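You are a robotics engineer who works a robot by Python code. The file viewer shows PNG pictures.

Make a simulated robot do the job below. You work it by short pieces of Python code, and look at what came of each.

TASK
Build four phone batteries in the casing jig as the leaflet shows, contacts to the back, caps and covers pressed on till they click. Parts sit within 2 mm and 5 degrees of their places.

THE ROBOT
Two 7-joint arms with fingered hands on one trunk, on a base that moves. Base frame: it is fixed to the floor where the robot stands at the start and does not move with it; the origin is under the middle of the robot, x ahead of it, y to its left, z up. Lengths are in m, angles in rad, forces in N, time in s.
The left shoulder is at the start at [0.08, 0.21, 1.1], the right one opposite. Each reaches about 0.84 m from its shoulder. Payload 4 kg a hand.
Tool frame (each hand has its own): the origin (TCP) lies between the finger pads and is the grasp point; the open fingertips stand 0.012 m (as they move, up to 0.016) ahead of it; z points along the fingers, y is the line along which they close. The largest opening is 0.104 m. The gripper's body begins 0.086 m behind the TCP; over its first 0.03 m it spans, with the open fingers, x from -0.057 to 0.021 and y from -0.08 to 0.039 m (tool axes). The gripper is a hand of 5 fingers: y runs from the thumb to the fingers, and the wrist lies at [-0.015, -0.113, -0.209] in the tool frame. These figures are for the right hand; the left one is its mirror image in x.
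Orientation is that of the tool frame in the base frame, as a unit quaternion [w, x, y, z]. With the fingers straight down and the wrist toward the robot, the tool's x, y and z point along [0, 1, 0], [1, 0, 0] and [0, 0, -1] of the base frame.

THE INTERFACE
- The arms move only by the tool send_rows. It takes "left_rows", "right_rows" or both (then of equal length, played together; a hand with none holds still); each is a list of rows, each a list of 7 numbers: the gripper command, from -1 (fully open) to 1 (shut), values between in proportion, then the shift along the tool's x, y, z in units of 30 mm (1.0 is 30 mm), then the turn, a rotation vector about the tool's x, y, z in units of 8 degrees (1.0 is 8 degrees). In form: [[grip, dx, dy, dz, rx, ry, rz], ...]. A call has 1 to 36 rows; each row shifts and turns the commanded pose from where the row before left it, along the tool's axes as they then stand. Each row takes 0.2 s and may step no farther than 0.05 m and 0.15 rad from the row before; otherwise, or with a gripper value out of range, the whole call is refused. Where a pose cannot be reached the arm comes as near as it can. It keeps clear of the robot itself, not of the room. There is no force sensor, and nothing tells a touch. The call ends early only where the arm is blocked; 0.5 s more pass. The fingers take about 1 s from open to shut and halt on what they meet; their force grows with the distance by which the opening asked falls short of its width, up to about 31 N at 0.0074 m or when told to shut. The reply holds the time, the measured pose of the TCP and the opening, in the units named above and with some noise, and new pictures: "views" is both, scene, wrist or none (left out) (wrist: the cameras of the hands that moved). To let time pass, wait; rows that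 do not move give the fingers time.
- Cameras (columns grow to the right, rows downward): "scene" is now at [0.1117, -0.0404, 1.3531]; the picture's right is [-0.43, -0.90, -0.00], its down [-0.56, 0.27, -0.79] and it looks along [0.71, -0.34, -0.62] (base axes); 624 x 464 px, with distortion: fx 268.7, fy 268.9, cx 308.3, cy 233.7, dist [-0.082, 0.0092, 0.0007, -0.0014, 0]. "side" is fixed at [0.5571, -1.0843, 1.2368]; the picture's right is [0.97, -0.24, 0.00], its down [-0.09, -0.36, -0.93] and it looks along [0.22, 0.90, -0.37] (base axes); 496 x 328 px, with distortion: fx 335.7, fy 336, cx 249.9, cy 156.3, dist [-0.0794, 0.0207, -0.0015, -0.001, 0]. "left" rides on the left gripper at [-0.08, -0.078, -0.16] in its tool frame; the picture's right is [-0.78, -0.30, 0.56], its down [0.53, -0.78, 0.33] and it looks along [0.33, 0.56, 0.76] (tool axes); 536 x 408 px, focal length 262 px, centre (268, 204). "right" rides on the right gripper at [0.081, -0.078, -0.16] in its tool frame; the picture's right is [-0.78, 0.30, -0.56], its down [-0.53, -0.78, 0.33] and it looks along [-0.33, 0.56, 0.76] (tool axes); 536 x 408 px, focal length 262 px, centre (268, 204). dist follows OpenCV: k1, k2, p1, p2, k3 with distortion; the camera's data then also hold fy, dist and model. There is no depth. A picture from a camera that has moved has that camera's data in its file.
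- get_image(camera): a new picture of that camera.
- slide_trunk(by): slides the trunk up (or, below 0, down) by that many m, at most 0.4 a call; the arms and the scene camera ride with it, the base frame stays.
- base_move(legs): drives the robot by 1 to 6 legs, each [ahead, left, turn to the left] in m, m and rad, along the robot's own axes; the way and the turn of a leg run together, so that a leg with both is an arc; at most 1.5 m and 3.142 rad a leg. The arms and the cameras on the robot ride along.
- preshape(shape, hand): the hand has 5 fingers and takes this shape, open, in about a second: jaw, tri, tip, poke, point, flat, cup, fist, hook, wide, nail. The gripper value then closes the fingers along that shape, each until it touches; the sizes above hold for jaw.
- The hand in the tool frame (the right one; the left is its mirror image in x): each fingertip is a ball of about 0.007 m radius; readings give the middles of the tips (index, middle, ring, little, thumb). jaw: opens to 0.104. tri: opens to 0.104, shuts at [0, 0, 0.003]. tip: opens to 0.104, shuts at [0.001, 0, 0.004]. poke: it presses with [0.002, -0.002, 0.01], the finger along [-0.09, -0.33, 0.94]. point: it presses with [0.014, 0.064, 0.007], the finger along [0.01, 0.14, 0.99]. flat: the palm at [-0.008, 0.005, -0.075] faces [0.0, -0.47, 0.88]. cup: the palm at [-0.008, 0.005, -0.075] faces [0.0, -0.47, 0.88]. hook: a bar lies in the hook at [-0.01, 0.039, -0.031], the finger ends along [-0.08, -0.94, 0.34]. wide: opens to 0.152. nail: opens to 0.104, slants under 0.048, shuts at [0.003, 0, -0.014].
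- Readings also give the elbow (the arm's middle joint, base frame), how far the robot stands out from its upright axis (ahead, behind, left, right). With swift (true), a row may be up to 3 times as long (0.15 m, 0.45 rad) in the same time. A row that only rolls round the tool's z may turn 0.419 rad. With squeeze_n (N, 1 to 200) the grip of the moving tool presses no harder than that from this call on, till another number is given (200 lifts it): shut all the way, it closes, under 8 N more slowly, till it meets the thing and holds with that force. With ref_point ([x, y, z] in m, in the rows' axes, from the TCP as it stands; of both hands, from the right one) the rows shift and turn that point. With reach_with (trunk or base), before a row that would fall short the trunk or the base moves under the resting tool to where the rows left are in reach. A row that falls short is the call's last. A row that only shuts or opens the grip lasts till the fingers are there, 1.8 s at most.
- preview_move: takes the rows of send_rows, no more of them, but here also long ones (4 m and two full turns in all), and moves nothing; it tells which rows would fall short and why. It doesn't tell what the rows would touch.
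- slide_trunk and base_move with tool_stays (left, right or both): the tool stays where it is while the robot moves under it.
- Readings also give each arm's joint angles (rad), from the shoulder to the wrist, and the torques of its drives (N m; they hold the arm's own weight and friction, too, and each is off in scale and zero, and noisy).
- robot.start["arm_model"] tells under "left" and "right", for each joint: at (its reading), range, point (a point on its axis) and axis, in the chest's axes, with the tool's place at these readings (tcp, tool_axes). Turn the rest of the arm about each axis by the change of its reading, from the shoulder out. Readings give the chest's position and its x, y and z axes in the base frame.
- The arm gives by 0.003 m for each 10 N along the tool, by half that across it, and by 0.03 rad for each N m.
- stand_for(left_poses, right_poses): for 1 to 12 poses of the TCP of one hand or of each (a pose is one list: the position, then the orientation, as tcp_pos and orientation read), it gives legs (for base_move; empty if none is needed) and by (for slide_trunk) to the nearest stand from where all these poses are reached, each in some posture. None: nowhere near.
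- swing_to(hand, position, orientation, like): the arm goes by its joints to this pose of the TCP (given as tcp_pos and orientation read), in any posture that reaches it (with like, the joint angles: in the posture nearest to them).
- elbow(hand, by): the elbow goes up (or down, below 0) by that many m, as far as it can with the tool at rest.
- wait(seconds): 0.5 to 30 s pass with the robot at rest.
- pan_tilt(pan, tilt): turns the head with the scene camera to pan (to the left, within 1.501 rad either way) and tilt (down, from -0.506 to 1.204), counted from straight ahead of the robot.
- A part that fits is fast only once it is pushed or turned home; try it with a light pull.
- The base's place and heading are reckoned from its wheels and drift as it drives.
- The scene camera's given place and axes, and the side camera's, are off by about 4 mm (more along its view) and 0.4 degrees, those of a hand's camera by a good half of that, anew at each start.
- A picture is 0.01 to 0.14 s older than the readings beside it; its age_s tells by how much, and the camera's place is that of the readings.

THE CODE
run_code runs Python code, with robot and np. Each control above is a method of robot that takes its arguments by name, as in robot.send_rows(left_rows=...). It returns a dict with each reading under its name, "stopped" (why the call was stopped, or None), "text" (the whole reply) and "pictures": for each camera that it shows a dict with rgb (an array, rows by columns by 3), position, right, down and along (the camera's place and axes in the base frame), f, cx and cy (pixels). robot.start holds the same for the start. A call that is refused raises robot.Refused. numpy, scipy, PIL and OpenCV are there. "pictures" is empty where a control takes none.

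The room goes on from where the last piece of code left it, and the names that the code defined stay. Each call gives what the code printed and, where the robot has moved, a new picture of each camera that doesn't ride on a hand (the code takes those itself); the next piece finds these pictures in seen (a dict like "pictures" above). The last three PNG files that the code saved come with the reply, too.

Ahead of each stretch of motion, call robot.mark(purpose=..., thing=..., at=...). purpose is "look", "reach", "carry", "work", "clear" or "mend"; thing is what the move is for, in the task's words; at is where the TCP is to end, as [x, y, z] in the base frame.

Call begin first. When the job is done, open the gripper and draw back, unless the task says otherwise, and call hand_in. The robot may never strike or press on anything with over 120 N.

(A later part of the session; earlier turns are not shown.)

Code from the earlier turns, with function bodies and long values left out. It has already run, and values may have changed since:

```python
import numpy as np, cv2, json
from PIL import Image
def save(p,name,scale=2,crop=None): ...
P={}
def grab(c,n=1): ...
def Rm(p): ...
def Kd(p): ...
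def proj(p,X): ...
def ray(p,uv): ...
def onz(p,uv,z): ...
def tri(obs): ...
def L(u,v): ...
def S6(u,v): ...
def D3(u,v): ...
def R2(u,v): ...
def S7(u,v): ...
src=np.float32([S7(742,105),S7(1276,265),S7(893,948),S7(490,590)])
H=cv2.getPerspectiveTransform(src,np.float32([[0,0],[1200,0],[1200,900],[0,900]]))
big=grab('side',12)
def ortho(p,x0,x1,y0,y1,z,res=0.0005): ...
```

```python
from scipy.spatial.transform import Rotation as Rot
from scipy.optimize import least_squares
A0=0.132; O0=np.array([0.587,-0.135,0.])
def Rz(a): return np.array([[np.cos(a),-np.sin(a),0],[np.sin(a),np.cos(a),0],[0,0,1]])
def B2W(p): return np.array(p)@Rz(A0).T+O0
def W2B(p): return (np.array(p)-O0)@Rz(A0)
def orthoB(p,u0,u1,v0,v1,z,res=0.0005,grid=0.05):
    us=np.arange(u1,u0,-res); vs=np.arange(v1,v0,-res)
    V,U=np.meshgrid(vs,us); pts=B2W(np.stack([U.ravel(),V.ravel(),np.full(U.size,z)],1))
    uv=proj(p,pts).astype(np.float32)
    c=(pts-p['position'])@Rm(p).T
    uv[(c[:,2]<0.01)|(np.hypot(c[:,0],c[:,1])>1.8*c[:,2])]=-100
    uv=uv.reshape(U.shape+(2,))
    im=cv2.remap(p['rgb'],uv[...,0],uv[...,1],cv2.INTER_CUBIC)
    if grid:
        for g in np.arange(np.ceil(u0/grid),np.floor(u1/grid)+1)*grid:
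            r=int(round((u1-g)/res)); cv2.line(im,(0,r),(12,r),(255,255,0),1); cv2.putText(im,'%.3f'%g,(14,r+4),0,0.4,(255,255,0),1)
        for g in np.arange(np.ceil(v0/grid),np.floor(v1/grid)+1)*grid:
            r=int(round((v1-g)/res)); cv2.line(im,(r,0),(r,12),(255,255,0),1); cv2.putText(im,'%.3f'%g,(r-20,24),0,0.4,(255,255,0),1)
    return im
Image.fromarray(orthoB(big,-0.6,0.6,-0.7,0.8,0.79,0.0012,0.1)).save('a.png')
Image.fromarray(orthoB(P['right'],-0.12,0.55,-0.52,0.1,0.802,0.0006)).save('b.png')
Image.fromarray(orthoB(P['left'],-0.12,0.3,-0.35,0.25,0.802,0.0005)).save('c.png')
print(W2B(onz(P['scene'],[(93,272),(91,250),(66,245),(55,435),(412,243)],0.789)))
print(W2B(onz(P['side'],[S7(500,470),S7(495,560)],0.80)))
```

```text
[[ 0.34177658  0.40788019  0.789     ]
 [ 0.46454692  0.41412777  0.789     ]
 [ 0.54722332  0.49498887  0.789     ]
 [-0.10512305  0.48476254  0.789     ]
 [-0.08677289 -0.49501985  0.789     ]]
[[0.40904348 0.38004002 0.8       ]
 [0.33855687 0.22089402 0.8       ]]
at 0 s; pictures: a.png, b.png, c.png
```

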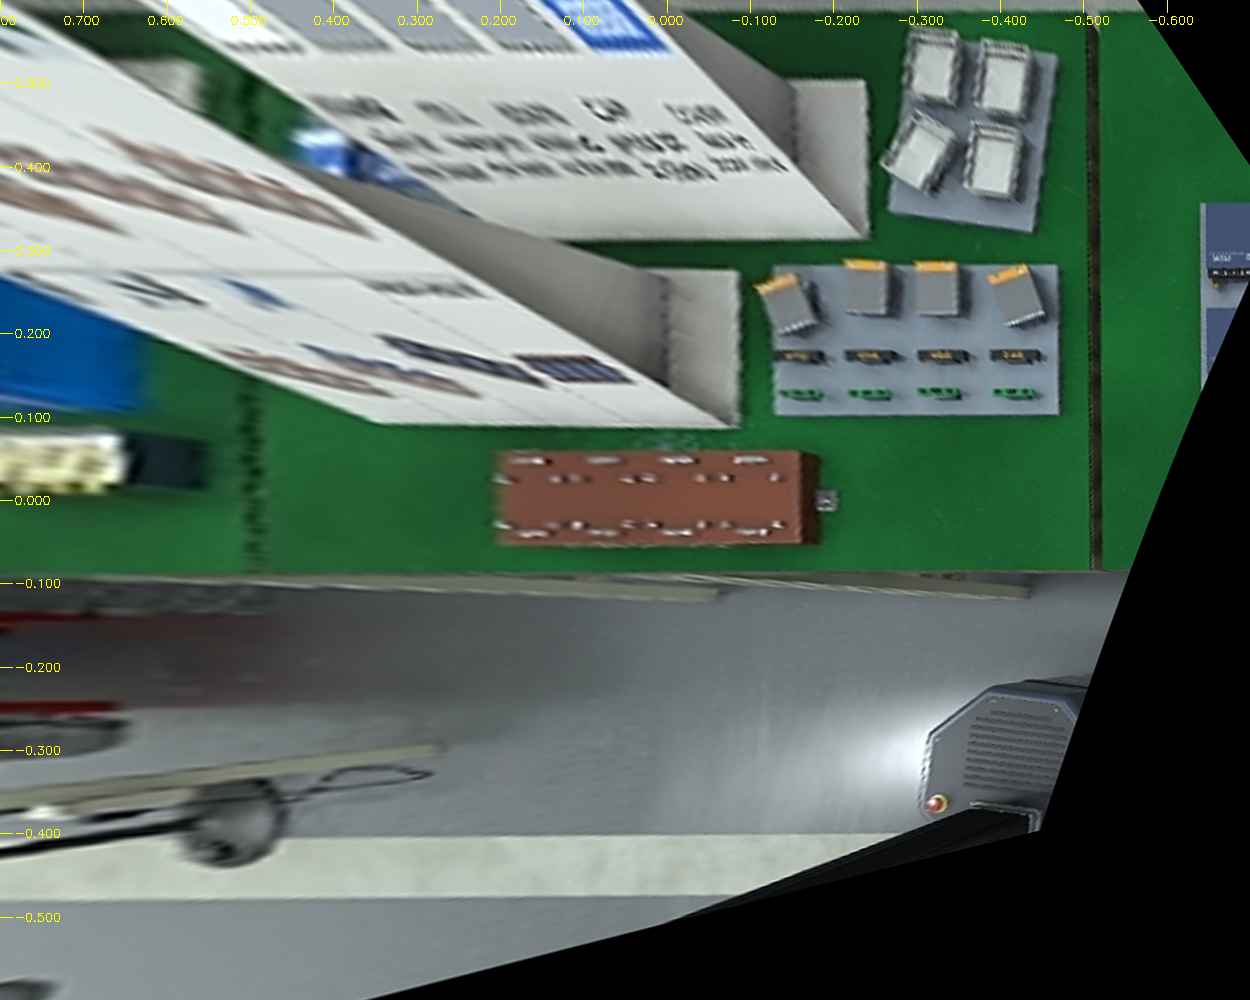

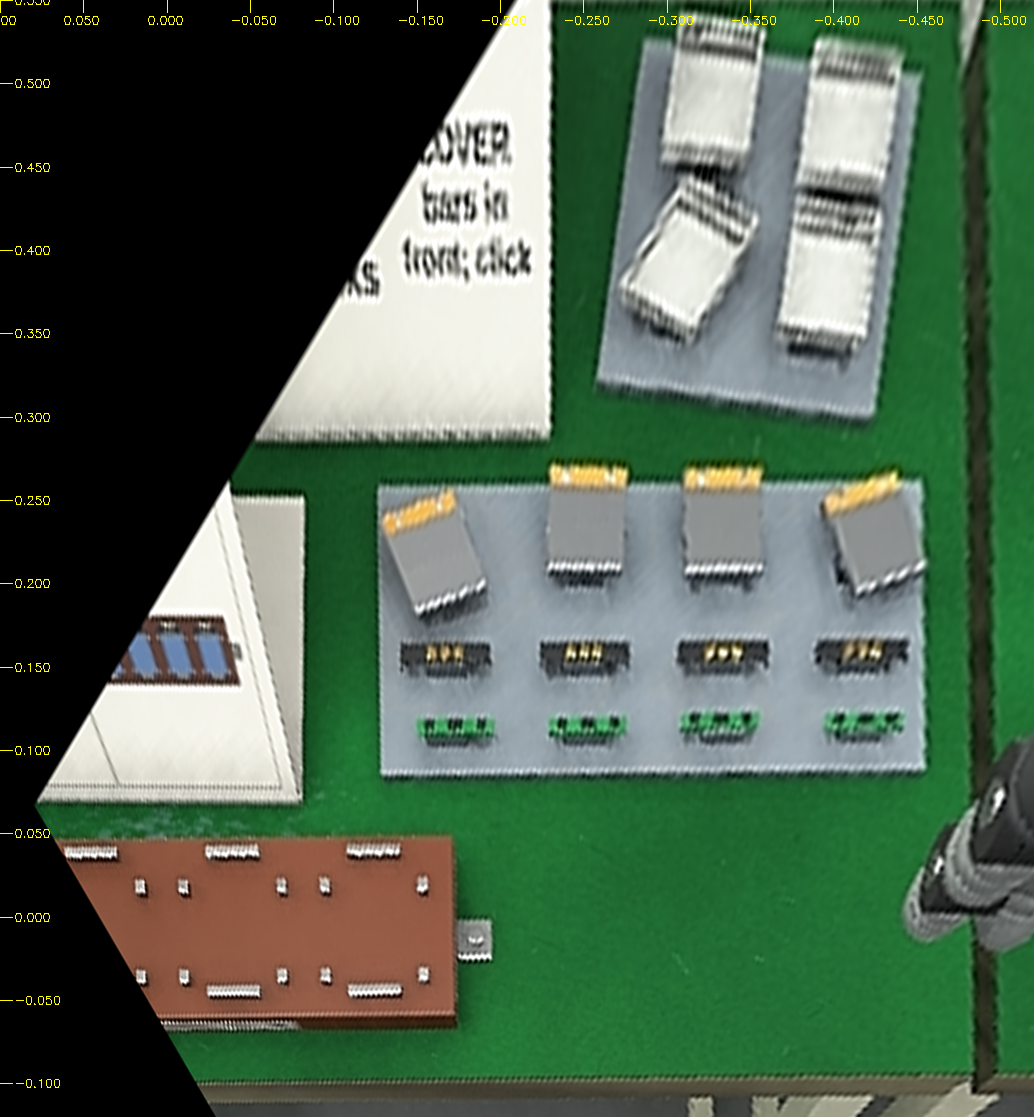

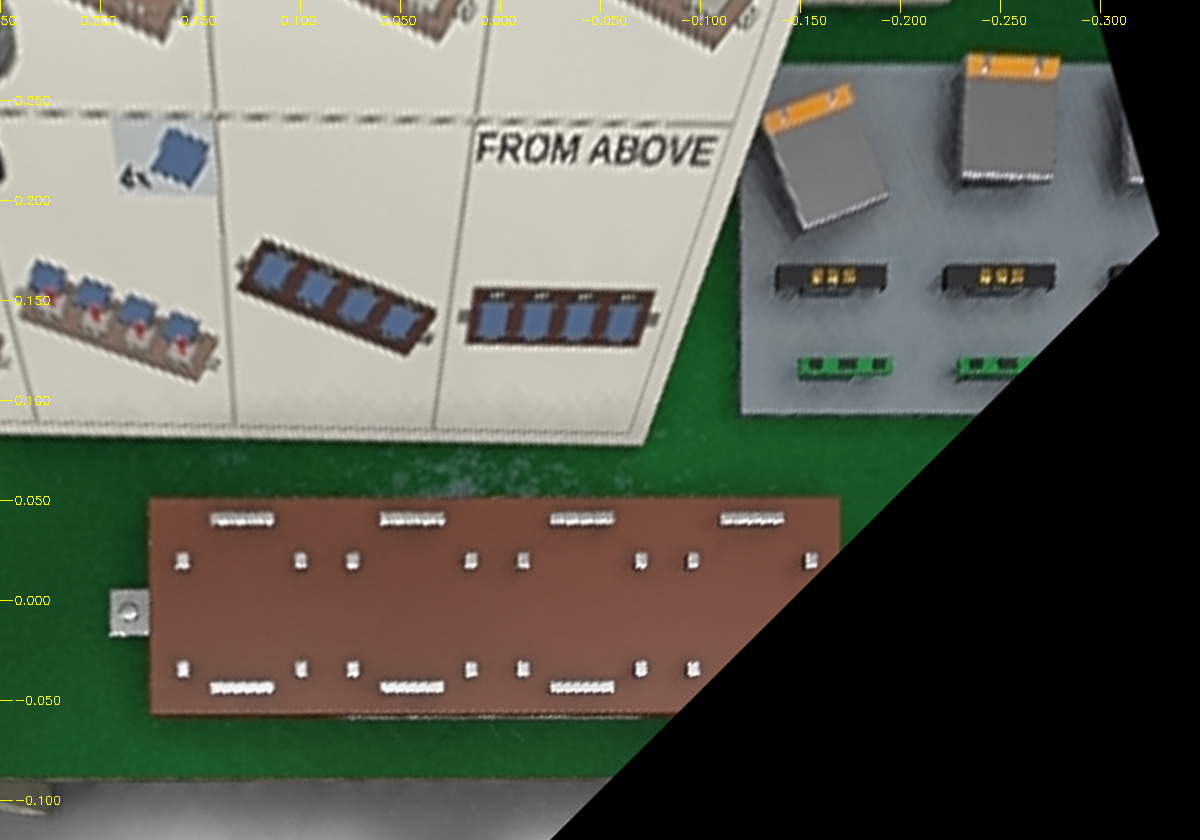

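```python
def ony(p,uv,y):
    v=ray(p,uv); t=(y-p['position'][1])/v[:,1]; return p['position']+v*t[:,None]
print(ony(P['side'],[D3(85,870),D3(0,625)],0.06), ony(P['side'],[D3(85,870),D3(0,625)],-0.06))
for z in (0.2,0.25,0.3,0.35): print(z,onz(P['side'],[D3(85,800),D3(240,788),D3(325,840),D3(325,950),D3(90,875),D3(72,968)],z).round(3).tolist())
AM=robot.start['arm_model']
def q2R(q): return Rot.from_quat([q[1],q[2],q[3],q[0]]).as_matrix()
def R2q(R):
    x=Rot.from_matrix(R).as_quat(); return [x[3],x[0],x[1],x[2]]
def fk(hand,q,full=False):
    m=AM[hand]; R=np.eye(3); t=np.zeros(3); pts=[]
    for i in range(7):
        ax=np.array(m['axis'][i]); ax/=np.linalg.norm(ax); pt=np.array(m['point'][i])
        pts.append(R@pt+t)
        Ri=Rot.from_rotvec(ax*(q[i]-m['at'][i])).as_matrix()
        t=R@(pt-Ri@pt)+t; R=R@Ri
    p=R@np.array(m['tcp'])+t; Rt=R@np.array(m['tool_axes']).T
    return (p,Rt,np.array(pts)) if full else (p,Rt)
for h in ('left','right'):
    p,R,pts=fk(h,np.zeros(7),True); print(h,p.round(3),R.round(2).tolist(),pts.round(3).tolist())
def Rdown(yaw,tilt=0,roll=0):
    # fingers down; yaw=0: wrist toward -x. tilt about tool y, roll about tool x
    R0=np.array([[0,1,0],[1,0,0],[0,0,-1.]]).T
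    return Rz(yaw)@R0@Rot.from_rotvec([0,tilt,0]).as_matrix()@Rot.from_rotvec([roll,0,0]).as_matrix()
def pose(pB,yawB,tilt=0): return list(B2W(pB))+R2q(Rdown(A0+yawB,tilt))
for name,yw,tl in [('end',0,0),('side',np.pi/2,0),('side tilt',np.pi/2,0.4),('side tilt-',np.pi/2,-0.4)]:
    ps=[pose([0.48,-0.32,0.81],yw,tl),pose([0.47,-0.40,0.81],yw,tl),pose([0.0,0.13,0.81],yw,tl),pose([0.0,-0.13,0.81],yw,tl)]
    try:
        r=robot.stand_for(right_poses=ps); print(name,r['text'])
    except Exception as e: print(name,e)
```

```text
[[-0.05567434  0.06        0.28355211]
 [-0.05699897  0.06        0.65170153]] [[ 0.00858584 -0.06        0.38351694]
 [ 0.00740012 -0.06        0.71305941]]
0.2 [[-0.162, 0.323, 0.2], [0.072, 0.305, 0.2], [0.22, 0.156, 0.2], [0.247, -0.056, 0.2], [-0.099, 0.148, 0.2], [-0.066, -0.023, 0.2]]
0.25 [[-0.127, 0.255, 0.25], [0.095, 0.238, 0.25], [0.236, 0.096, 0.25], [0.262, -0.105, 0.25], [-0.067, 0.089, 0.25], [-0.036, -0.074, 0.25]]
0.3 [[-0.093, 0.187, 0.3], [0.119, 0.171, 0.3], [0.252, 0.036, 0.3], [0.277, -0.155, 0.3], [-0.036, 0.029, 0.3], [-0.006, -0.125, 0.3]]
0.35 [[-0.058, 0.119, 0.35], [0.142, 0.104, 0.35], [0.269, -0.024, 0.35], [0.292, -0.204, 0.35], [-0.004, -0.03, 0.35], [0.024, -0.176, 0.35]]
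left [ 0.044  0.195 -0.836] [[-0.0, 0.8, -0.6], [1.0, -0.0, -0.0], [-0.0, -0.6, -0.8]] [[0.077, 0.212, 0.07], [0.078, 0.212, -0.0], [0.078, 0.212, -0.09], [0.058, 0.212, -0.3], [0.078, 0.211, -0.396], [0.079, 0.211, -0.6], [0.079, 0.211, -0.67]]
right [ 0.044 -0.194 -0.835] [[0.0, 0.8, -0.6], [1.0, -0.0, -0.0], [-0.0, -0.6, -0.8]] [[0.077, -0.208, 0.071], [0.078, -0.208, 0.001], [0.078, -0.208, -0.089], [0.058, -0.208, -0.299], [0.079, -0.209, -0.395], [0.079, -0.209, -0.599], [0.079, -0.209, -0.669]]
end legs: [[0.45, -0.3, 0.0]]
by: 0.0
side legs: [[0.525, -0.225, 0.0], [0.0, 0.0, 0.524]]
by: 0.1
side tilt legs: None
by: None
side tilt- legs: [[0.525, -0.225, 0.0], [0.0, 0.0, 0.262]]
by: 0.1
at 0 s; pictures: scene, side
```

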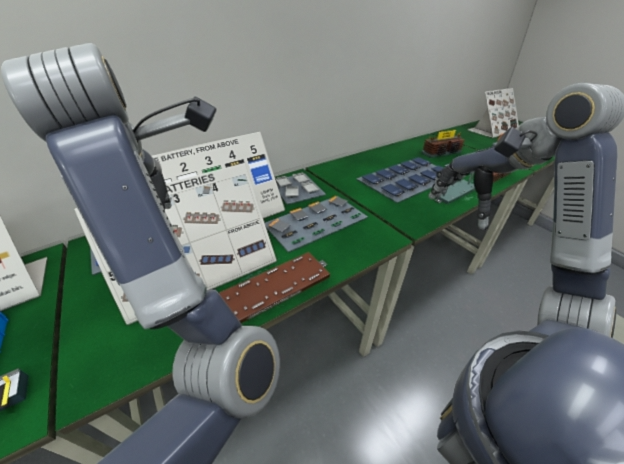

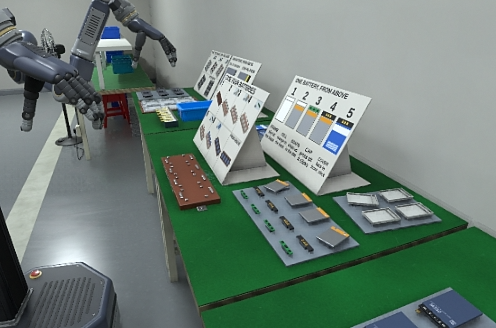

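```python
print('legs')
print(W2B(onz(P['scene'],[(364,355),(379,344)],0.0)), W2B(onz(P['side'],[D3(520,843),D3(452,582)],0.0)), W2B(onz(P['right'],[R2(331,532),R2(372,548)],0.0)))
def rod(ax,a):
    K=np.array([[0,-ax[2],ax[1]],[ax[2],0,-ax[0]],[-ax[1],ax[0],0]]); return np.eye(3)+np.sin(a)*K+(1-np.cos(a))*K@K
MD={}
for h in AM:
    m=AM[h]; ax=np.array(m['axis']); ax/=np.linalg.norm(ax,axis=1,keepdims=True)
    Ta=np.array(m['tool_axes']).T; Ta=Rot.from_matrix(Ta).as_matrix()
    MD[h]=dict(ax=ax,pt=np.array(m['point']),at=np.array(m['at']),tcp=np.array(m['tcp']),Ta=Ta,lo=np.array(m['range'])[:,0],hi=np.array(m['range'])[:,1])
def fkJ(h,q):
    m=MD[h]; R=np.eye(3); t=np.zeros(3); pts=np.zeros((7,3)); axs=np.zeros((7,3))
    for i in range(7):
        pts[i]=R@m['pt'][i]+t; axs[i]=R@m['ax'][i]
        Ri=rod(m['ax'][i],q[i]-m['at'][i]); t=R@(m['pt'][i]-Ri@m['pt'][i])+t; R=R@Ri
    p=R@m['tcp']+t
    J=np.vstack([np.cross(axs,p-pts).T,axs.T])
    return p,R@m['Ta'],J,pts
def ik(h,p,R,q0,it=60,center=0.05):
    m=MD[h]; q=np.array(q0,float); mid=(m['lo']+m['hi'])/2; hw=(m['hi']-m['lo'])/2
    for k in range(it):
        pc,Rc,J,pts=fkJ(h,q)
        e=np.r_[p-pc,0.3*cv2.Rodrigues(R@Rc.T)[0].ravel()]; J[3:]*=0.3
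        Jp=J.T@np.linalg.inv(J@J.T+1e-4*np.eye(6))
        dq=Jp@e
        if center and k<it-8:
            g=-((q-mid)/hw)**5*center*6; dq+=g-Jp@(J@g)
        dq*=min(1,0.4/max(1e-9,np.abs(dq).max())); q=np.clip(q+dq,m['lo'],m['hi'])
    pc,Rc,J,pts=fkJ(h,q)
    err=np.linalg.norm(np.r_[p-pc,0.3*cv2.Rodrigues(R@Rc.T)[0].ravel()])
    return q,err,np.minimum(q-m['lo'],m['hi']-q).min(),pts
def tochest(stand,pB,RB):
    u,v,hd,z=stand; Rc=Rz(hd); c=np.array([u,v,z])+Rc@[0.005,-0.003,0]
    return Rc.T@(np.array(pB)-c),Rc.T@RB
d=np.pi/180
tg=[([0.485,-0.32,0.81],83),([0.47,-0.40,0.81],83),([0.385,-0.31,0.81],60),([0.22,-0.16,0.81],108),([0.225,-0.42,0.81],108),([0,0.128,0.81],90),([0,-0.128,0.81],90),([0,-0.128,0.88],90)]
seedsR=[robot.start['right_joint angles'],[0.8,1.0,-0.8,1.2,0.5,-1.0,0],[0.5,0.8,-1.2,1.5,1.0,-0.5,0.5]]
for st in [(-0.2,-0.14,30*d,1.2),(-0.2,-0.14,30*d,1.1),(-0.16,-0.14,15*d,1.15),(-0.2,-0.14,45*d,1.15)]:
    print(st)
    for pB,yw in tg:
        p,R=tochest(st,pB,Rdown(yw*d)); best=None
        for s in seedsR[:2]:
            q,e,mg,pts=ik('right',p,R,s)
            if best is None or (e>1e-3,-mg)<(best[1]>1e-3,-best[2]): best=(q,e,mg,pts)
        q,e,mg,pts=best
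        print('  ',pB,q.round(2),round(e,4),round(mg,2),'elbow',(Rz(st[2])@pts[3]+[st[0],st[1],st[3]]).round(2))
```

```text
legs
[[-0.03871155 -0.46683698  0.        ]
 [-0.03755012 -0.5767856   0.        ]] [[-0.03916996  0.45983116  0.        ]
 [-0.04748437  1.47447687  0.        ]] [[-0.0509579  -0.44553413  0.        ]
 [-0.05483507 -0.54468063  0.        ]]
(-0.2, -0.14, 0.5235987755982988, 1.2)
   [0.485, -0.32, 0.81] [ 1.07  1.05 -0.96  0.6   1.45 -1.44 -1.6 ] 0.0 0.56 elbow [ 0.18 -0.43  1.04]
   [0.47, -0.4, 0.81] [ 1.16  1.11 -0.94  0.45  1.46 -1.52 -1.79] 0.0 0.42 elbow [ 0.17 -0.45  1.06]
   [0.385, -0.31, 0.81] [ 1.27  0.47 -0.56  1.42  0.85 -1.57 -1.14] 0.0 0.44 elbow [ 0.05 -0.37  0.93]
   [0.22, -0.16, 0.81] [ 1.55  0.95 -1.84  1.79  1.5  -1.18 -1.15] 0.0 0.32 elbow [ 0.08 -0.5   1.03]
   [0.225, -0.42, 0.81] [ 1.87  1.27 -1.91  1.45  1.94 -1.41 -1.95] 0.0433 0.0 elbow [ 0.02 -0.57  1.12]
   [0, 0.128, 0.81] [ 1.09 -0.56 -1.62  1.77 -0.18 -1.24 -0.66] 0.0 0.6 elbow [-0.17 -0.21  0.94]
   [0, -0.128, 0.81] [-0.06 -0.9  -0.07  2.37  0.51 -1.13 -1.1 ] 0.0 0.2 elbow [-0.23 -0.42  1.03]
   [0, -0.128, 0.88] [-0.19 -0.84 -0.05  2.57  0.45 -1.31 -0.85] 0.0128 0.0 elbow [-0.21 -0.44  1.02]
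(-0.2, -0.14, 0.5235987755982988, 1.1)
   [0.485, -0.32, 0.81] [ 1.17  1.21 -1.09  0.79  1.62 -1.53 -1.4 ] 0.0 0.48 elbow [ 0.18 -0.46  0.99]
   [0.47, -0.4, 0.81] [ 1.27  1.25 -1.09  0.68  1.65 -1.62 -1.58] 0.0 0.39 elbow [ 0.17 -0.49  1.  ]
   [0.385, -0.31, 0.81] [ 1.47  0.76 -0.89  1.57  1.15 -1.61 -0.83] 0.0 0.4 elbow [ 0.07 -0.45  0.87]
   [0.22, -0.16, 0.81] [ 1.49  1.12 -1.6   1.95  1.66 -1.32 -0.96] 0.0 0.37 elbow [ 0.11 -0.52  0.97]
   [0.225, -0.42, 0.81] [ 1.87  1.54 -1.84  1.6   2.18 -1.46 -1.87] 0.0511 0.0 elbow [ 0.02 -0.58  1.1 ]
   [0, 0.128, 0.81] [ 0.1   1.01 -1.51  1.93  0.64 -1.31  0.71] 0.0 0.64 elbow [ 0.21 -0.19  0.94]
   [0, -0.128, 0.81] [-0.26 -0.77 -0.01  2.57  0.43 -1.44 -0.73] 0.0562 0.0 elbow [-0.19 -0.44  0.9 ]
   [0, -0.128, 0.88] [ 1.44  1.39 -1.8   2.57  1.05 -1.07  0.43] 0.1421 0.0 elbow [ 0.14 -0.53  1.05]
(-0.16, -0.14, 0.2617993877991494, 1.15)
   [0.485, -0.32, 0.81] [ 0.83  1.12 -1.08  0.78  1.55 -1.43 -1.4 ] 0.0 0.58 elbow [ 0.18 -0.48  1.01]
   [0.47, -0.4, 0.81] [ 0.96  1.15 -1.11  0.71  1.6  -1.51 -1.56] 0.0 0.5 elbow [ 0.16 -0.51  1.02]
   [0.385, -0.31, 0.81] [ 1.26  0.75 -1.15  1.55  1.16 -1.37 -0.78] 0.0 0.61 elbow [ 0.06 -0.5   0.93]
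   [0.22, -0.16, 0.81] [ 1.12  0.93 -1.64  1.85  1.45 -1.29 -0.95] 0.0 0.71 elbow [ 0.11 -0.52  0.97]
   [0.225, -0.42, 0.81] [ 1.71  1.29 -1.79  1.62  1.92 -1.46 -1.75] 0.0 0.16 elbow [-0.01 -0.61  1.07]
   [0, 0.128, 0.81] [-0.28  0.75 -1.34  1.71  0.47 -1.25  0.48] 0.0 0.76 elbow [ 0.15 -0.23  0.93]
   [0, -0.128, 0.81] [-0.37 -0.67 -0.28  2.47  0.27 -1.34 -0.76] 0.0 0.09 elbow [-0.19 -0.44  0.93]
   [0, -0.128, 0.88] [-0.15 -0.44 -0.58  2.57  0.16 -1.75 -0.61] 0.0336 0.0 elbow [-0.16 -0.39  0.89]
(-0.2, -0.14, 0.7853981633974483, 1.15)
   [0.485, -0.32, 0.81] [ 1.5   1.04 -0.86  0.8   1.35 -1.62 -1.55] 0.0 0.37 elbow [ 0.18 -0.41  0.99]
   [0.47, -0.4, 0.81] [ 1.57  1.11 -0.82  0.62  1.35 -1.7  -1.75] 0.0 0.3 elbow [ 0.18 -0.43  1.01]
   [0.385, -0.31, 0.81] [ 1.4   0.47 -0.14  1.54  0.75 -1.87 -1.25] 0.0 0.13 elbow [ 0.1  -0.3   0.87]
   [0.22, -0.16, 0.81] [ 1.46  0.15 -0.58  1.99  0.87 -2.01 -1.49] 0.0756 0.0 elbow [ 0.02 -0.26  0.85]
   [0.225, -0.42, 0.81] [ 1.87  0.59 -0.68  1.53  1.06 -2.01 -2.03] 0.1722 0.0 elbow [ 0.06 -0.38  0.89]
   [0, 0.128, 0.81] [ 1.07 -0.47 -1.55  2.05 -0.2  -1.41 -0.49] 0.0 0.52 elbow [-0.13 -0.21  0.88]
   [0, -0.128, 0.81] [ 0.68 -1.15  0.09  2.57  0.75 -1.35 -1.67] 0.0372 0.0 elbow [-0.28 -0.26  1.05]
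   [0, -0.128, 0.88] [ 1.6   0.15  0.7   2.57  2.86 -2.01 -0.01] 0.3705 0.0 elbow [ 0.03 -0.24  0.85]
at 0 s; pictures: none, as the robot has not moved
```

```python
ps=[robot.get_image(camera='right') for i in range(6)]
print([p['pictures']['right']['position'].tolist() for p in ps]); print([p['pictures']['right']['along'].tolist() for p in ps]); print(ps[0]['text'],ps[0]['taken'])
def rows_between(p0,R0,p1,R1,g,n=1):
    rows=[]; rv=Rot.from_matrix(R0.T@R1).as_rotvec()/n; R=R0.copy(); dp=(np.array(p1)-p0)/n
    for i in range(n):
        rows.append([g]+list(R.T@dp/0.03)+list(rv/(8*d))); R=R@Rot.from_rotvec(rv).as_matrix()
    return rows
c0=np.array(robot.start['chest position'])
def emul(st,seq,hand='right'):
    p0=np.array(robot.start[hand+'_tcp_pos']); R0=q2R(robot.start[hand+'_orientation']); rows=[]
    for pB,yw,tl in seq:
        p,R=tochest(st,pB,Rdown(yw*d,tl*d)); p=p+c0
        rows+=rows_between(p0,R0,p,R,-1); p0,R0=p,R
    r=robot.preview_move(**{hand+'_rows':rows}); return r
for st in [(-0.17,-0.14,15*d,1.2),(-0.2,-0.15,15*d,1.2),(-0.17,-0.14,15*d,1.15)]:
    for f,yw,nv in [([0.485,-0.32],83,0.128),([0.47,-0.40],83,0.043),([0.385,-0.31],60,-0.043),([0.385,-0.39],85,-0.128)]:
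        seq=[([0.3,-0.35,0.95],70,0),(f+[0.86],yw,0),(f+[0.81],yw,0),(f+[0.86],yw,0),([0.1,-0.25,0.87],90,0),([0,-0.15,0.86],90,0),([0,nv,0.85],90,0),([0,nv,0.81],90,0)]
        r=emul(st,seq); print(np.round(st,2),f,r['text'])
```

```text
[[0.2965, -0.4036, 1.2357], [0.2965, -0.4036, 1.2357], [0.2965, -0.4036, 1.2357], [0.2965, -0.4036, 1.2357], [0.2965, -0.4036, 1.2357], [0.2965, -0.4036, 1.2357]]
[[0.5555, -0.3323, -0.7622], [0.5555, -0.3323, -0.7622], [0.5555, -0.3323, -0.7622], [0.5555, -0.3323, -0.7622], [0.5555, -0.3323, -0.7622], [0.5555, -0.3323, -0.7622]]
taken 
[-0.17 -0.14  0.26  1.2 ] [0.485, -0.32] every row is in reach
right fingertips at the last pose, as now bent (base frame): [[0.241, 0.273, 0.708], [0.257, 0.269, 0.707], [0.274, 0.265, 0.711], [0.288, 0.259, 0.73], [0.216, 0.158, 0.709]]
[-0.17 -0.14  0.26  1.2 ] [0.47, -0.4] every row is in reach
right fingertips at the last pose, as now bent (base frame): [[0.219, 0.191, 0.708], [0.235, 0.187, 0.707], [0.252, 0.183, 0.711], [0.266, 0.177, 0.73], [0.194, 0.076, 0.709]]
[-0.17 -0.14  0.26  1.2 ] [0.385, -0.31] every row is in reach
right fingertips at the last pose, as now bent (base frame): [[0.196, 0.108, 0.708], [0.213, 0.104, 0.707], [0.229, 0.1, 0.711], [0.243, 0.094, 0.73], [0.172, -0.007, 0.709]]
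[-0.17 -0.14  0.26  1.2 ] [0.385, -0.39] right hand would fall short: row 8 (row 8: joint 3 at its end (1 is at the shoulder); short by 0.014 m and 0.0 rad; another posture of the arm reaches the last pose; with reach_with the robot looks for a place from which the rows are in reach)
right fingertips at the last pose, as now bent (base frame): [[0.174, 0.026, 0.708], [0.191, 0.022, 0.707], [0.207, 0.018, 0.711], [0.221, 0.012, 0.73], [0.15, -0.089, 0.709]]
[-0.2  -0.15  0.26  1.2 ] [0.485, -0.32] every row is in reach
right fingertips at the last pose, as now bent (base frame): [[0.272, 0.275, 0.708], [0.289, 0.271, 0.707], [0.305, 0.267, 0.711], [0.319, 0.261, 0.73], [0.248, 0.16, 0.709]]
[-0.2  -0.15  0.26  1.2 ] [0.47, -0.4] every row is in reach
right fingertips at the last pose, as now bent (base frame): [[0.25, 0.193, 0.708], [0.267, 0.189, 0.707], [0.283, 0.185, 0.711], [0.297, 0.179, 0.73], [0.225, 0.078, 0.709]]
[-0.2  -0.15  0.26  1.2 ] [0.385, -0.31] every row is in reach
right fingertips at the last pose, as now bent (base frame): [[0.228, 0.109, 0.708], [0.245, 0.106, 0.707], [0.261, 0.102, 0.711], [0.275, 0.096, 0.73], [0.203, -0.005, 0.709]]
[-0.2  -0.15  0.26  1.2 ] [0.385, -0.39] every row is in reach
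right fingertips at the last pose, as now bent (base frame): [[0.206, 0.027, 0.708], [0.222, 0.024, 0.707], [0.239, 0.019, 0.711], [0.253, 0.014, 0.73], [0.181, -0.087, 0.709]]
[-0.17 -0.14  0.26  1.15] [0.485, -0.32] right hand would fall short: row 6, 7, 8 (row 6: the arm would meet the robot's body; short by 0.109 m and 0.0 rad; another posture of the arm reaches the last pose; with reach_with the robot looks for a place from which the rows are in reach)
right fingertips at the last pose, as now bent (base frame): [[0.241, 0.273, 0.758], [0.257, 0.269, 0.757], [0.274, 0.265, 0.761], [0.288, 0.259, 0.78], [0.216, 0.158, 0.759]]
[-0.17 -0.14  0.26  1.15] [0.47, -0.4] right hand would fall short: row 6, 7, 8 (row 6: the arm would meet the robot's body; short by 0.112 m and 0.0 rad; another posture of the arm reaches the last pose; with reach_with the robot looks for a place from which the rows are in reach)
right fingertips at the last pose, as now bent (base frame): [[0.219, 0.191, 0.758], [0.235, 0.187, 0.757], [0.252, 0.183, 0.761], [0.266, 0.177, 0.78], [0.194, 0.076, 0.759]]
[-0.17 -0.14  0.26  1.15] [0.385, -0.31] right hand would fall short: row 6, 7, 8 (row 6: the arm would meet the robot's body; short by 0.11 m and 0.0 rad; another posture of the arm reaches the last pose; with reach_with the robot looks for a place from which the rows are in reach)
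right fingertips at the last pose, as now bent (base frame): [[0.196, 0.108, 0.758], [0.213, 0.104, 0.757], [0.229, 0.1, 0.761], [0.243, 0.094, 0.78], [0.172, -0.007, 0.759]]
[-0.17 -0.14  0.26  1.15] [0.385, -0.39] right hand would fall short: row 6, 7, 8 (row 6: the arm would meet the robot's body; short by 0.109 m and 0.0 rad; another posture of the arm reaches the last pose; with reach_with the robot looks for a place from which the rows are in reach)
right fingertips at the last pose, as now bent (base frame): [[0.174, 0.026, 0.758], [0.191, 0.022, 0.757], [0.207, 0.018, 0.761], [0.221, 0.012, 0.78], [0.149, -0.089, 0.759]]
at 0 s; pictures: scene, side
```

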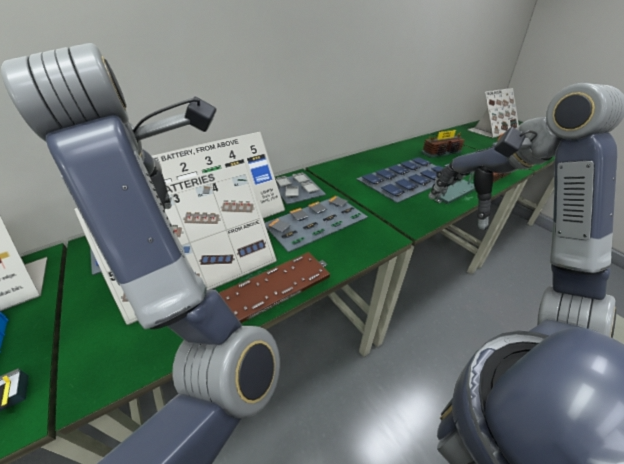

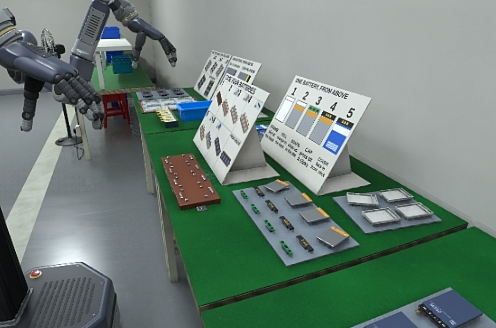

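```python
CAM={'left':(np.array([-0.08,-0.078,-0.16]),np.array([[-0.78,-0.30,0.56],[0.53,-0.78,0.33],[0.33,0.56,0.76]]))}
for h in ('left','right'):
    R=q2R(robot.start[h+'_orientation']); p=np.array(robot.start[h+'_tcp_pos'])
    CAM[h]=(R.T@(P[h]['position']-p),Rm(P[h])@R); print(CAM[h])
def virt(h,p,R):
    t,M=CAM[h]; A=M@R.T
    return dict(position=p+R@t,right=A[0],down=A[1],along=A[2],f=262.,cx=268.,cy=204.)
ST=(-0.21,-0.15,15*d,1.2)
for pB,yw in [([-0.03,0.33,0.93],-60),([0.0,0.33,0.93],-45),([-0.03,0.33,0.93],-30),([-0.03,0.36,0.95],-45)]:
    v=virt('left',np.array(pB),Rdown(yw*d))
    p,R=tochest(ST,pB,Rdown(yw*d)); q,e,mg,pts=ik('left',p,R,robot.start['left_joint angles'])
    print(pB,yw,proj(v,[[0,x,0.81] for x in (0.128,0.043,-0.043,-0.128)]).round().tolist(),q.round(2),round(e,4),round(mg,2),p.round(2))
    print(emul(ST,[(pB,yw,0)],'left')['text'])
for st in [ST,(-0.22,-0.16,15*d,1.2),(-0.22,-0.16,15*d,1.22)]:
    for f,yw,nv in [([0.49,-0.32],83,0.128),([0.48,-0.40],83,0.043),([0.385,-0.31],60,-0.043),([0.385,-0.39],85,-0.128)]:
        seq=[([0.3,-0.35,0.95],70,0),(f+[0.86],yw,0),(f+[0.80],yw,0),(f+[0.86],yw,0),([0.1,-0.25,0.86],90,0),([0.02,-0.15,0.85],90,0),([0,nv,0.85],90,0),([0,nv,0.81],90,0)]
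        r=emul(st,seq); print(np.round(st,2),f,r['text'].split('\n')[0])
```

```text
(array([-0.07907539, -0.08012461, -0.15879883]), array([[-0.77598821, -0.29601179,  0.55692222],
       [ 0.53433277, -0.77773277,  0.33125648],
       [ 0.33512242,  0.55457758,  0.76169112]]))
(array([ 0.07963505, -0.07731353, -0.15967848]), array([[-0.77613336,  0.29581664, -0.55691671],
       [-0.53477234, -0.77668638,  0.33264128],
       [-0.33416201,  0.55610543,  0.76094342]]))
[-0.03, 0.33, 0.93] -60 [[320.0, 121.0], [324.0, 73.0], [327.0, 30.0], [331.0, -6.0]] [ 0.35  1.89  2.14  1.62 -1.88 -1.65 -3.  ] 0.0275 0.0 [ 0.29  0.42 -0.27]
left hand would fall short: row 1 (row 1: the arm would meet the robot's body; short by 0.034 m and 0.087 rad; another posture of the arm reaches the last pose; with reach_with the robot looks for a place from which the rows are in reach)
left fingertips at the last pose, as now bent (base frame): [[0.303, 0.359, 0.827], [0.32, 0.363, 0.826], [0.337, 0.366, 0.83], [0.35, 0.373, 0.849], [0.279, 0.474, 0.828]]
[0.0, 0.33, 0.93] -45 [[384.0, 108.0], [402.0, 49.0], [419.0, -6.0], [435.0, -57.0]] [ 0.23  1.76  1.98  1.68 -1.57 -1.77 -2.9 ] 0.0 0.11 [ 0.32  0.41 -0.27]
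every row is in reach
left fingertips at the last pose, as now bent (base frame): [[0.347, 0.356, 0.827], [0.362, 0.364, 0.826], [0.377, 0.371, 0.83], [0.389, 0.381, 0.849], [0.293, 0.46, 0.828]]
[-0.03, 0.33, 0.93] -30 [[405.0, 106.0], [444.0, 43.0], [485.0, -23.0], [525.0, -87.0]] [ 0.28  1.75  1.95  1.81 -1.47 -1.78 -2.85] 0.0 0.16 [ 0.29  0.42 -0.27]
every row is in reach
left fingertips at the last pose, as now bent (base frame): [[0.331, 0.372, 0.827], [0.343, 0.383, 0.826], [0.356, 0.394, 0.83], [0.365, 0.407, 0.849], [0.252, 0.459, 0.828]]
[-0.03, 0.36, 0.95] -45 [[370.0, 99.0], [387.0, 47.0], [403.0, -3.0], [417.0, -49.0]] [ 0.37  1.83  1.99  1.6  -1.7  -1.79 -2.92] 0.0 0.08 [ 0.3   0.45 -0.25]
every row is in reach
left fingertips at the last pose, as now bent (base frame): [[0.325, 0.393, 0.847], [0.341, 0.4, 0.846], [0.356, 0.408, 0.85], [0.367, 0.418, 0.869], [0.272, 0.497, 0.848]]
[-0.21 -0.15  0.26  1.2 ] [0.49, -0.32] right hand would fall short: row 3 (row 3: joint 4 at its end (1 is at the shoulder); short by 0.01 m and 0.0 rad; another posture of the arm reaches the last pose; with reach_with the robot looks for a place from which the rows are in reach)
[-0.21 -0.15  0.26  1.2 ] [0.48, -0.4] right hand would fall short: row 3, 4 (row 3: joint 4 at its end (1 is at the shoulder); short by 0.049 m and 0.0 rad; another posture of the arm reaches the last pose; with reach_with the robot looks for a place from which the rows are in reach)
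[-0.21 -0.15  0.26  1.2 ] [0.385, -0.31] every row is in reach
[-0.21 -0.15  0.26  1.2 ] [0.385, -0.39] every row is in reach
[-0.22 -0.16  0.26  1.2 ] [0.49, -0.32] right hand would fall short: row 3, 4 (row 3: joint 4 at its end (1 is at the shoulder); short by 0.04 m and 0.0 rad; another posture of the arm reaches the last pose; with reach_with the robot looks for a place from which the rows are in reach)
[-0.22 -0.16  0.26  1.2 ] [0.48, -0.4] right hand would fall short: row 2, 3, 4 (row 2: joint 4 at its end (1 is at the shoulder); short by 0.005 m and 0.0 rad; another posture of the arm reaches the last pose; with reach_with the robot looks for a place from which the rows are in reach)
[-0.22 -0.16  0.26  1.2 ] [0.385, -0.31] every row is in reach
[-0.22 -0.16  0.26  1.2 ] [0.385, -0.39] every row is in reach
[-0.22 -0.16  0.26  1.22] [0.49, -0.32] right hand would fall short: row 3, 4 (row 3: joint 4 at its end (1 is at the shoulder); short by 0.06 m and 0.0 rad; another posture of the arm reaches the last pose; with reach_with the robot looks for a place from which the rows are in reach)
[-0.22 -0.16  0.26  1.22] [0.48, -0.4] right hand would fall short: row 2, 3, 4 (row 2: joint 4 at its end (1 is at the shoulder); short by 0.009 m and 0.017 rad; another posture of the arm reaches the last pose; with reach_with the robot looks for a place from which the rows are in reach)
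[-0.22 -0.16  0.26  1.22] [0.385, -0.31] every row is in reach
[-0.22 -0.16  0.26  1.22] [0.385, -0.39] every row is in reach
at 0 s; pictures: scene, side
```

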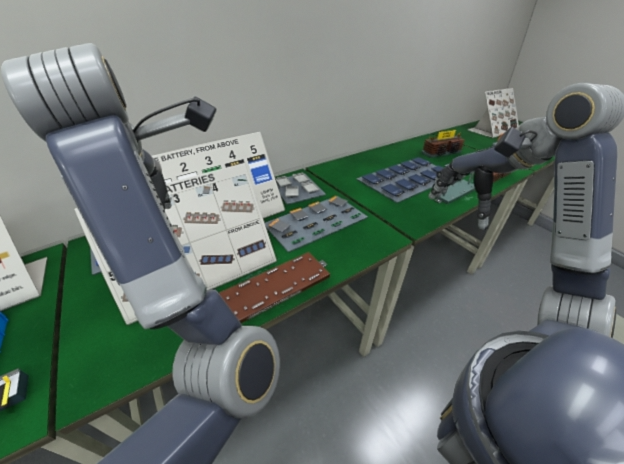

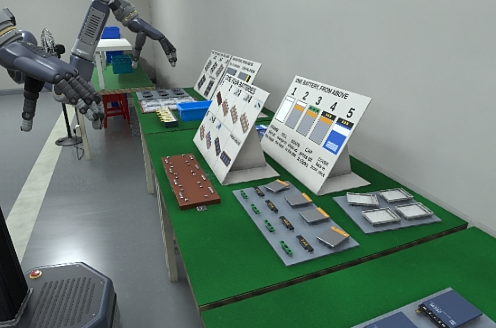

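```python
ST=(-0.172,-0.15,15*d,1.2)
def emul2(st,seq,hand):
    p0=np.array(robot.start[hand+'_tcp_pos']); R0=q2R(robot.start[hand+'_orientation']); rows=[]
    for pB,RB in seq:
        p,R=tochest(st,pB,RB); p=p+c0
        rows+=rows_between(p0,R0,p,R,-1,3); p0,R0=p,R
    return robot.preview_move(**{hand+'_rows':rows})
for pB,yw,tl,rl in [([0.03,0.32,0.93],-50,0,25),([0.03,0.32,0.93],-50,0,-25),([0.04,0.32,0.92],-55,0,-20),([0.04,0.32,0.92],-45,-15,-20),([0.04,0.32,0.92],-45,15,-20)]:
    RB=Rdown(yw*d,tl*d,rl*d); v=virt('left',np.array(pB),RB)
    p,R=tochest(ST,pB,RB); q,e,mg,pts=ik('left',p,R,robot.start['left_joint angles'])
    print(pB,yw,tl,rl,v['position'].round(2),proj(v,[[0,x,0.81] for x in (0.128,0.043,-0.043,-0.128)]).round().tolist(),q.round(2),round(e,4),round(mg,2))
    print(emul2(ST,[(pB,RB)],'left')['text'].split('\n')[0])
for st in [ST,(-0.172,-0.15,15*d,1.18),(-0.172,-0.15,20*d,1.2)]:
    for f,yw,nv in [([0.505,-0.32],83,0.128),([0.49,-0.405],83,0.043)]:
        seq=[([0.3,-0.35,0.95],70,0),(f+[0.86],yw,0),(f+[0.80],yw,0),(f+[0.86],yw,0),([0.1,-0.22,0.86],90,0),([0.01,-0.1,0.85],90,0),([0,nv,0.85],90,0),([0,nv,0.81],90,0)]
        r=emul(st,seq); print(np.round(st,2),f,r['text'].split('\n')[0])
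```

```text
[0.03, 0.32, 0.93] -50 0 25 [-0.03  0.27  1.11] [[361.0, 55.0], [372.0, -30.0], [385.0, -120.0], [397.0, -214.0]] [-0.21  1.62  1.73  1.87 -1.5  -1.6  -2.8 ] 0.0 0.2
every row is in reach
[0.03, 0.32, 0.93] -50 0 -25 [-0.12  0.38  1.04] [[431.0, 167.0], [445.0, 120.0], [457.0, 81.0], [466.0, 50.0]] [ 1.8   0.81 -1.08  1.43  1.84 -1.9  -1.47] 0.0 0.07
every row is in reach
[0.04, 0.32, 0.92] -55 0 -20 [-0.1   0.38  1.04] [[414.0, 150.0], [422.0, 104.0], [429.0, 66.0], [434.0, 35.0]] [ 1.77  0.93 -1.23  1.41  1.89 -1.81 -1.52] 0.0 0.1
every row is in reach
[0.04, 0.32, 0.92] -45 -15 -20 [-0.08  0.38  1.06] [[426.0, 189.0], [447.0, 146.0], [465.0, 111.0], [479.0, 81.0]] [ 0.54  1.69  2.25  1.35 -1.72 -1.95 -2.67] 0.0 0.06
every row is in reach
[0.04, 0.32, 0.92] -45 15 -20 [-0.13  0.34  1.02] [[458.0, 101.0], [474.0, 33.0], [487.0, -27.0], [499.0, -79.0]] [ 1.68  0.48 -0.64  1.65  1.46 -2.01 -1.59] 0.0021 0.0
left hand would fall short: row 3 (row 3: joint 6, 7 at its end (1 is at the shoulder); short by 0.09 m and 0.209 rad; another posture of the arm reaches the last pose; with reach_with the robot looks for a place from which the rows are in reach)
[-0.17 -0.15  0.26  1.2 ] [0.505, -0.32] every row is in reach
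[-0.17 -0.15  0.26  1.2 ] [0.49, -0.405] every row is in reach
[-0.17 -0.15  0.26  1.18] [0.505, -0.32] every row is in reach
[-0.17 -0.15  0.26  1.18] [0.49, -0.405] every row is in reach
[-0.17 -0.15  0.35  1.2 ] [0.505, -0.32] every row is in reach
[-0.17 -0.15  0.35  1.2 ] [0.49, -0.405] every row is in reach
at 0 s; pictures: scene, side
```

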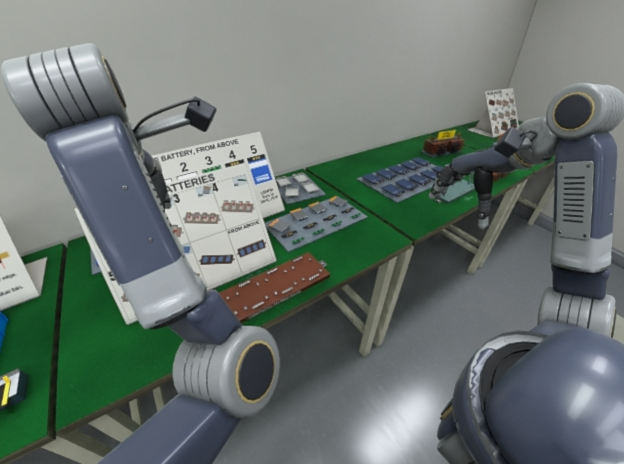

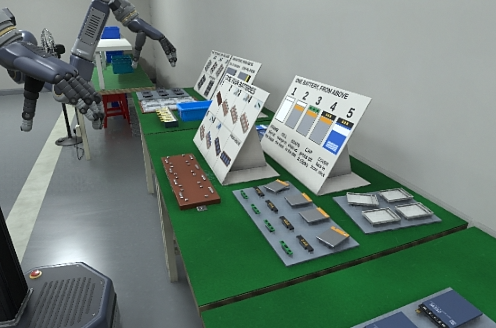

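```python
LAST=robot.start; LOG=[]
def meas(h,r=None):
    r=r or LAST; return np.array(r[h+'_tcp_pos']),q2R(r[h+'_orientation'])
CMD={h:meas(h) for h in ('left','right')}; GR={'left':-1.,'right':-1.}
def note(r):
    global LAST
    LAST=r; LOG.append({k:v for k,v in r.items() if k not in('pictures',)})
    if r.get('stopped'): print('STOPPED:',r['stopped'])
    return r
def ypr(R):
    # yaw (bench), tilt, roll in deg as in Rdown
    R0=Rdown(0); M=Rz(-A0)@R@R0.T
    a=Rot.from_matrix(M).as_euler('ZXY'); return np.array([a[0],a[1],a[2]])/d
def show(h,r=None):
    r=r or LAST; p,R=meas(h,r); pc,Rc=CMD[h]
    print(h,'t',r['time'],'B',W2B(p).round(4),'ypr',ypr(R).round(2),'w',r[h+'_gripper_width'],'err mm',((p-pc)@Rz(A0)*1000).round(1),'rot',(Rot.from_matrix(R@Rc.T).as_rotvec()@Rz(A0)/d).round(2),'q',r[h+'_joint angles'],'chest z',r['chest position'][2])
def plan(h,wps,g0=None,vmax=0.042,wmax=0.13,smooth=0.03,ease=True):
    # wps: list of (pW,R,grip or None); a smoothed path, sampled into rows
    p0,R0=CMD[h]; g=GR[h] if g0 is None else g0
    ps=[p0]; Rs=[R0]; gs=[g]
    for w in wps:
        ps.append(np.array(w[0],float)); Rs.append(w[1]); gs.append(gs[-1] if len(w)<3 or w[2] is None else w[2])
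    from scipy.spatial.transform import Slerp
    seg=[max(np.linalg.norm(ps[i+1]-ps[i])/vmax,np.linalg.norm(Rot.from_matrix(Rs[i].T@Rs[i+1]).as_rotvec())/wmax,1e-4) for i in range(len(ps)-1)]
    s=np.r_[0,np.cumsum(seg)]; T=s[-1]
    if ease and T>1.5:
        n=int(np.ceil(T+1.0)); w=np.ones(n); w[0]=0.55; w[-1]=0.45
    else:
        n=max(1,int(np.ceil(T-1e-6))); w=np.ones(n)
    ts=np.minimum(np.cumsum(w)/w.sum()*T,T)
    sl=Slerp(s,Rot.from_matrix(np.array(Rs))); ps=np.array(ps)
    def pos(t): return np.array([np.interp(t,s,ps[:,k]) for k in range(3)])
    out=[]
    for t in ts:
        hw=min(smooth/vmax,t,T-t)
        p=np.mean([pos(t+x) for x in np.linspace(-hw,hw,7)],0)
        out.append((p,sl(t).as_matrix(),float(np.interp(t,s,gs))))
    return out
def torows(h,path):
    p,R=CMD[h]; rows=[]
    for p1,R1,g in path:
        rows+=rows_between(p,R,p1,R1,float(np.clip(g,-1,1))); p,R=p1,R1
    return [[float(x) for x in r] for r in rows]
def run(h,path,check=True,**kw):
    rows=torows(h,path)
    if check:
        t=robot.preview_move(**{h+'_rows':rows})['text']
        if 'every row is in reach' not in t: print(t); raise RuntimeError('not in reach')
    kw.setdefault('views','none')
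    r=note(robot.send_rows(**{h+'_rows':rows},**kw))
    CMD[h]=(path[-1][0].copy(),path[-1][1].copy()); GR[h]=path[-1][2]
    show(h)
    if r.get('stopped') or 'short' in r['text']: print(r['text']); raise RuntimeError('stopped')
    return r
def resync():
    for h in CMD: CMD[h]=meas(h)
def arc(stB):
    x,y,th=LAST['robot x, y, heading']; tW=B2W([stB[0],stB[1],0]); dth=stB[2]+A0-th
    D=(Rz(-th)@[tW[0]-x,tW[1]-y,0])[:2]
    if abs(dth)<1e-4: return [float(D[0]),float(D[1]),0.]
    V=np.array([[np.sin(dth),-(1-np.cos(dth))],[1-np.cos(dth),np.sin(dth)]])/dth
    a=np.linalg.solve(V,D); return [float(a[0]),float(a[1]),float(dth)]
robot.mark(purpose='reach',thing='frames: take the stand at the bench, left hand out of the way',at=B2W([0.3,-0.52,1.176]).tolist())
note(robot.slide_trunk(by=0.1))
for h in CMD: CMD[h]=(CMD[h][0]+[0,0,0.1],CMD[h][1]); show(h)
p,R=tochest(ST,[0.02,0.33,0.94],Rdown(-55*d,0,-20*d))
run('left',plan('left',[(p+c0+[0,0,0.1],R)]))
print(LAST['text'])
print(arc(ST))
```

```text
left t 1.8 B [-0.0498  0.1633  1.2111] ypr [-7.56  0.08  0.08] w 0.1038 err mm [-1.8 -1.7 -0.3] rot [0. 0. 0.] q [-0.82, 1.468, 0.435, 1.44, -0.915, -2.014, -0.134] chest z 1.2014
right t 1.8 B [-0.2574 -0.3182  1.1753] ypr [-7.48  0.08  0.08] w 0.1037 err mm [-0.2 -1.4 -0.5] rot [0. 0. 0.] q [1.391, 1.349, -0.457, 1.623, 1.279, -2.016, -0.072] chest z 1.2014
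left hand would fall short: row 14 (row 14: the arm would meet the robot's body; short by 0.005 m and 0.017 rad; another posture of the arm reaches the last pose; with reach_with the robot looks for a place from which the rows are in reach)
left fingertips at the last pose, as now bent (base frame): [[0.319, 0.36, 0.957], [0.335, 0.364, 0.957], [0.351, 0.37, 0.961], [0.362, 0.384, 0.978], [0.287, 0.465, 0.918]]
Traceback (most recent call last):
  File "code10", line 68, in <module>
    run('left',plan('left',[(p+c0+[0,0,0.1],R)]))
    ~~~^^^^^^^^^^^^^^^^^^^^^^^^^^^^^^^^^^^^^^^^^^
  File "code10", line 49, in run
    if 'every row is in reach' not in t: print(t); raise RuntimeError('not in reach')
                                                   ^^^^^^^^^^^^^^^^^^^^^^^^^^^^^^^^^^
RuntimeError: not in reach
at 2 s; pictures: scene, side
```

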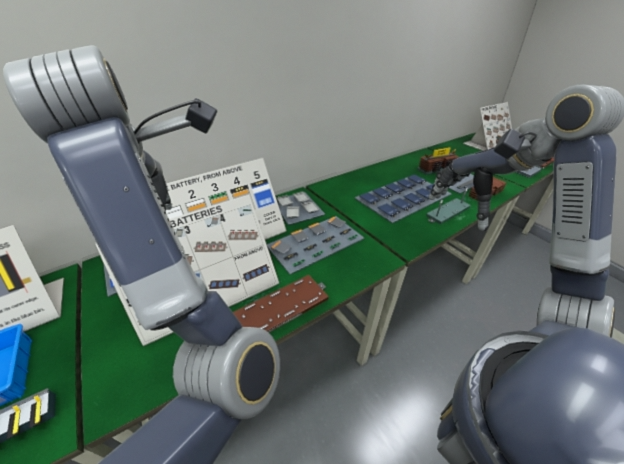

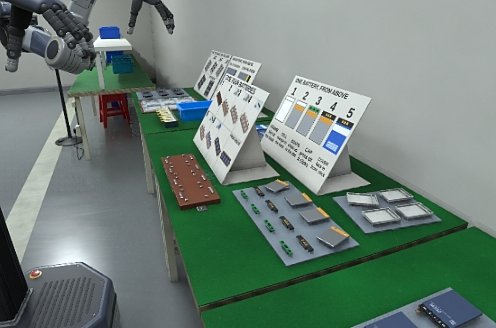

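```python
ok=None
for pB,yw,tl,rl in [([0.04,0.33,0.93],-50,0,-20),([0.04,0.32,0.93],-45,-10,-20),([0.04,0.34,0.94],-45,0,-20),([0.04,0.33,0.94],-40,0,-15)]:
    p,R=tochest(ST,pB,Rdown(yw*d,tl*d,rl*d)); path=plan('left',[(p+c0+[0,0,0.1],R)])
    t=robot.preview_move(left_rows=torows('left',path))['text']; print(pB,yw,t.split('\n')[0])
    if 'every row' in t: ok=path; break
run('left',ok)
print(LAST['text'])
print(arc(ST))
```

```text
[0.04, 0.33, 0.93] -50 every row is in reach
left t 5.6 B [-0.1881  0.5732  0.9301] ypr [-7.246e+01 -1.000e-02 -2.018e+01] w 0.1038 err mm [-1.6  0.6 -0.4] rot [-0.17 -0.04  0.11] q [0.552, 1.766, 2.25, 1.442, -1.735, -1.93, -2.972] chest z 1.1987
time: 5.6
left_tcp_pos: [0.3251, 0.4085, 0.9301]
left_orientation: [0.171, 0.961, 0.214, 0.038]
left_gripper_width: 0.1038
left_shape: jaw
left_fingertips: [[-0.0059, 0.0577, 0.0029], [0.0112, 0.0594, 0.0049], [0.0279, 0.0602, -0.0004], [0.043, 0.0578, -0.0201], [-0.0001, -0.0593, 0.0023]]
left_joint angles: [0.552, 1.766, 2.25, 1.442, -1.735, -1.93, -2.972]
left_joint torques: [-0.56, 13.1, -4.28, -0.01, 0.2, -1.23, -0.31]
left_elbow: [0.3348, 0.3487, 1.2697]
right_tcp_pos: [0.3735, -0.4824, 1.1754]
right_orientation: [-0.001, 0.707, 0.708, 0.0]
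right_gripper_width: 0.1037
right_shape: jaw
right_fingertips: [[0.0057, 0.0578, 0.0027], [-0.0101, 0.06, 0.0039], [-0.0276, 0.0588, 0.0], [-0.0438, 0.0567, -0.019], [0.0006, -0.059, 0.0018]]
right_joint angles: [1.388, 1.358, -0.454, 1.613, 1.283, -2.018, -0.073]
right_joint torques: [-0.43, 13.03, 2.27, 0.81, -0.05, 0.92, -0.04]
right_elbow: [0.1233, -0.4916, 1.1167]
left joints allow a turn about the tool's z of: [0.0, -0.873]
trunk travel left (down, up): [-0.575, 0.265]
robot x, y, heading: [-0.005, 0.001, 0.006]
stands out: [0.449, 0.27, 0.635, 0.556]
chest position: [0.0027, 0.0, 1.1987]
chest axes: [[1.0, 0.0, -0.0021], [0.0, 1.0, 0.0004], [0.0021, -0.0004, 1.0]]
head pan, tilt: [-0.447, 0.663]
[0.37376242332167026, -0.39127760113092747, 0.3877993877991494]
at 6 s; pictures: scene, side
```

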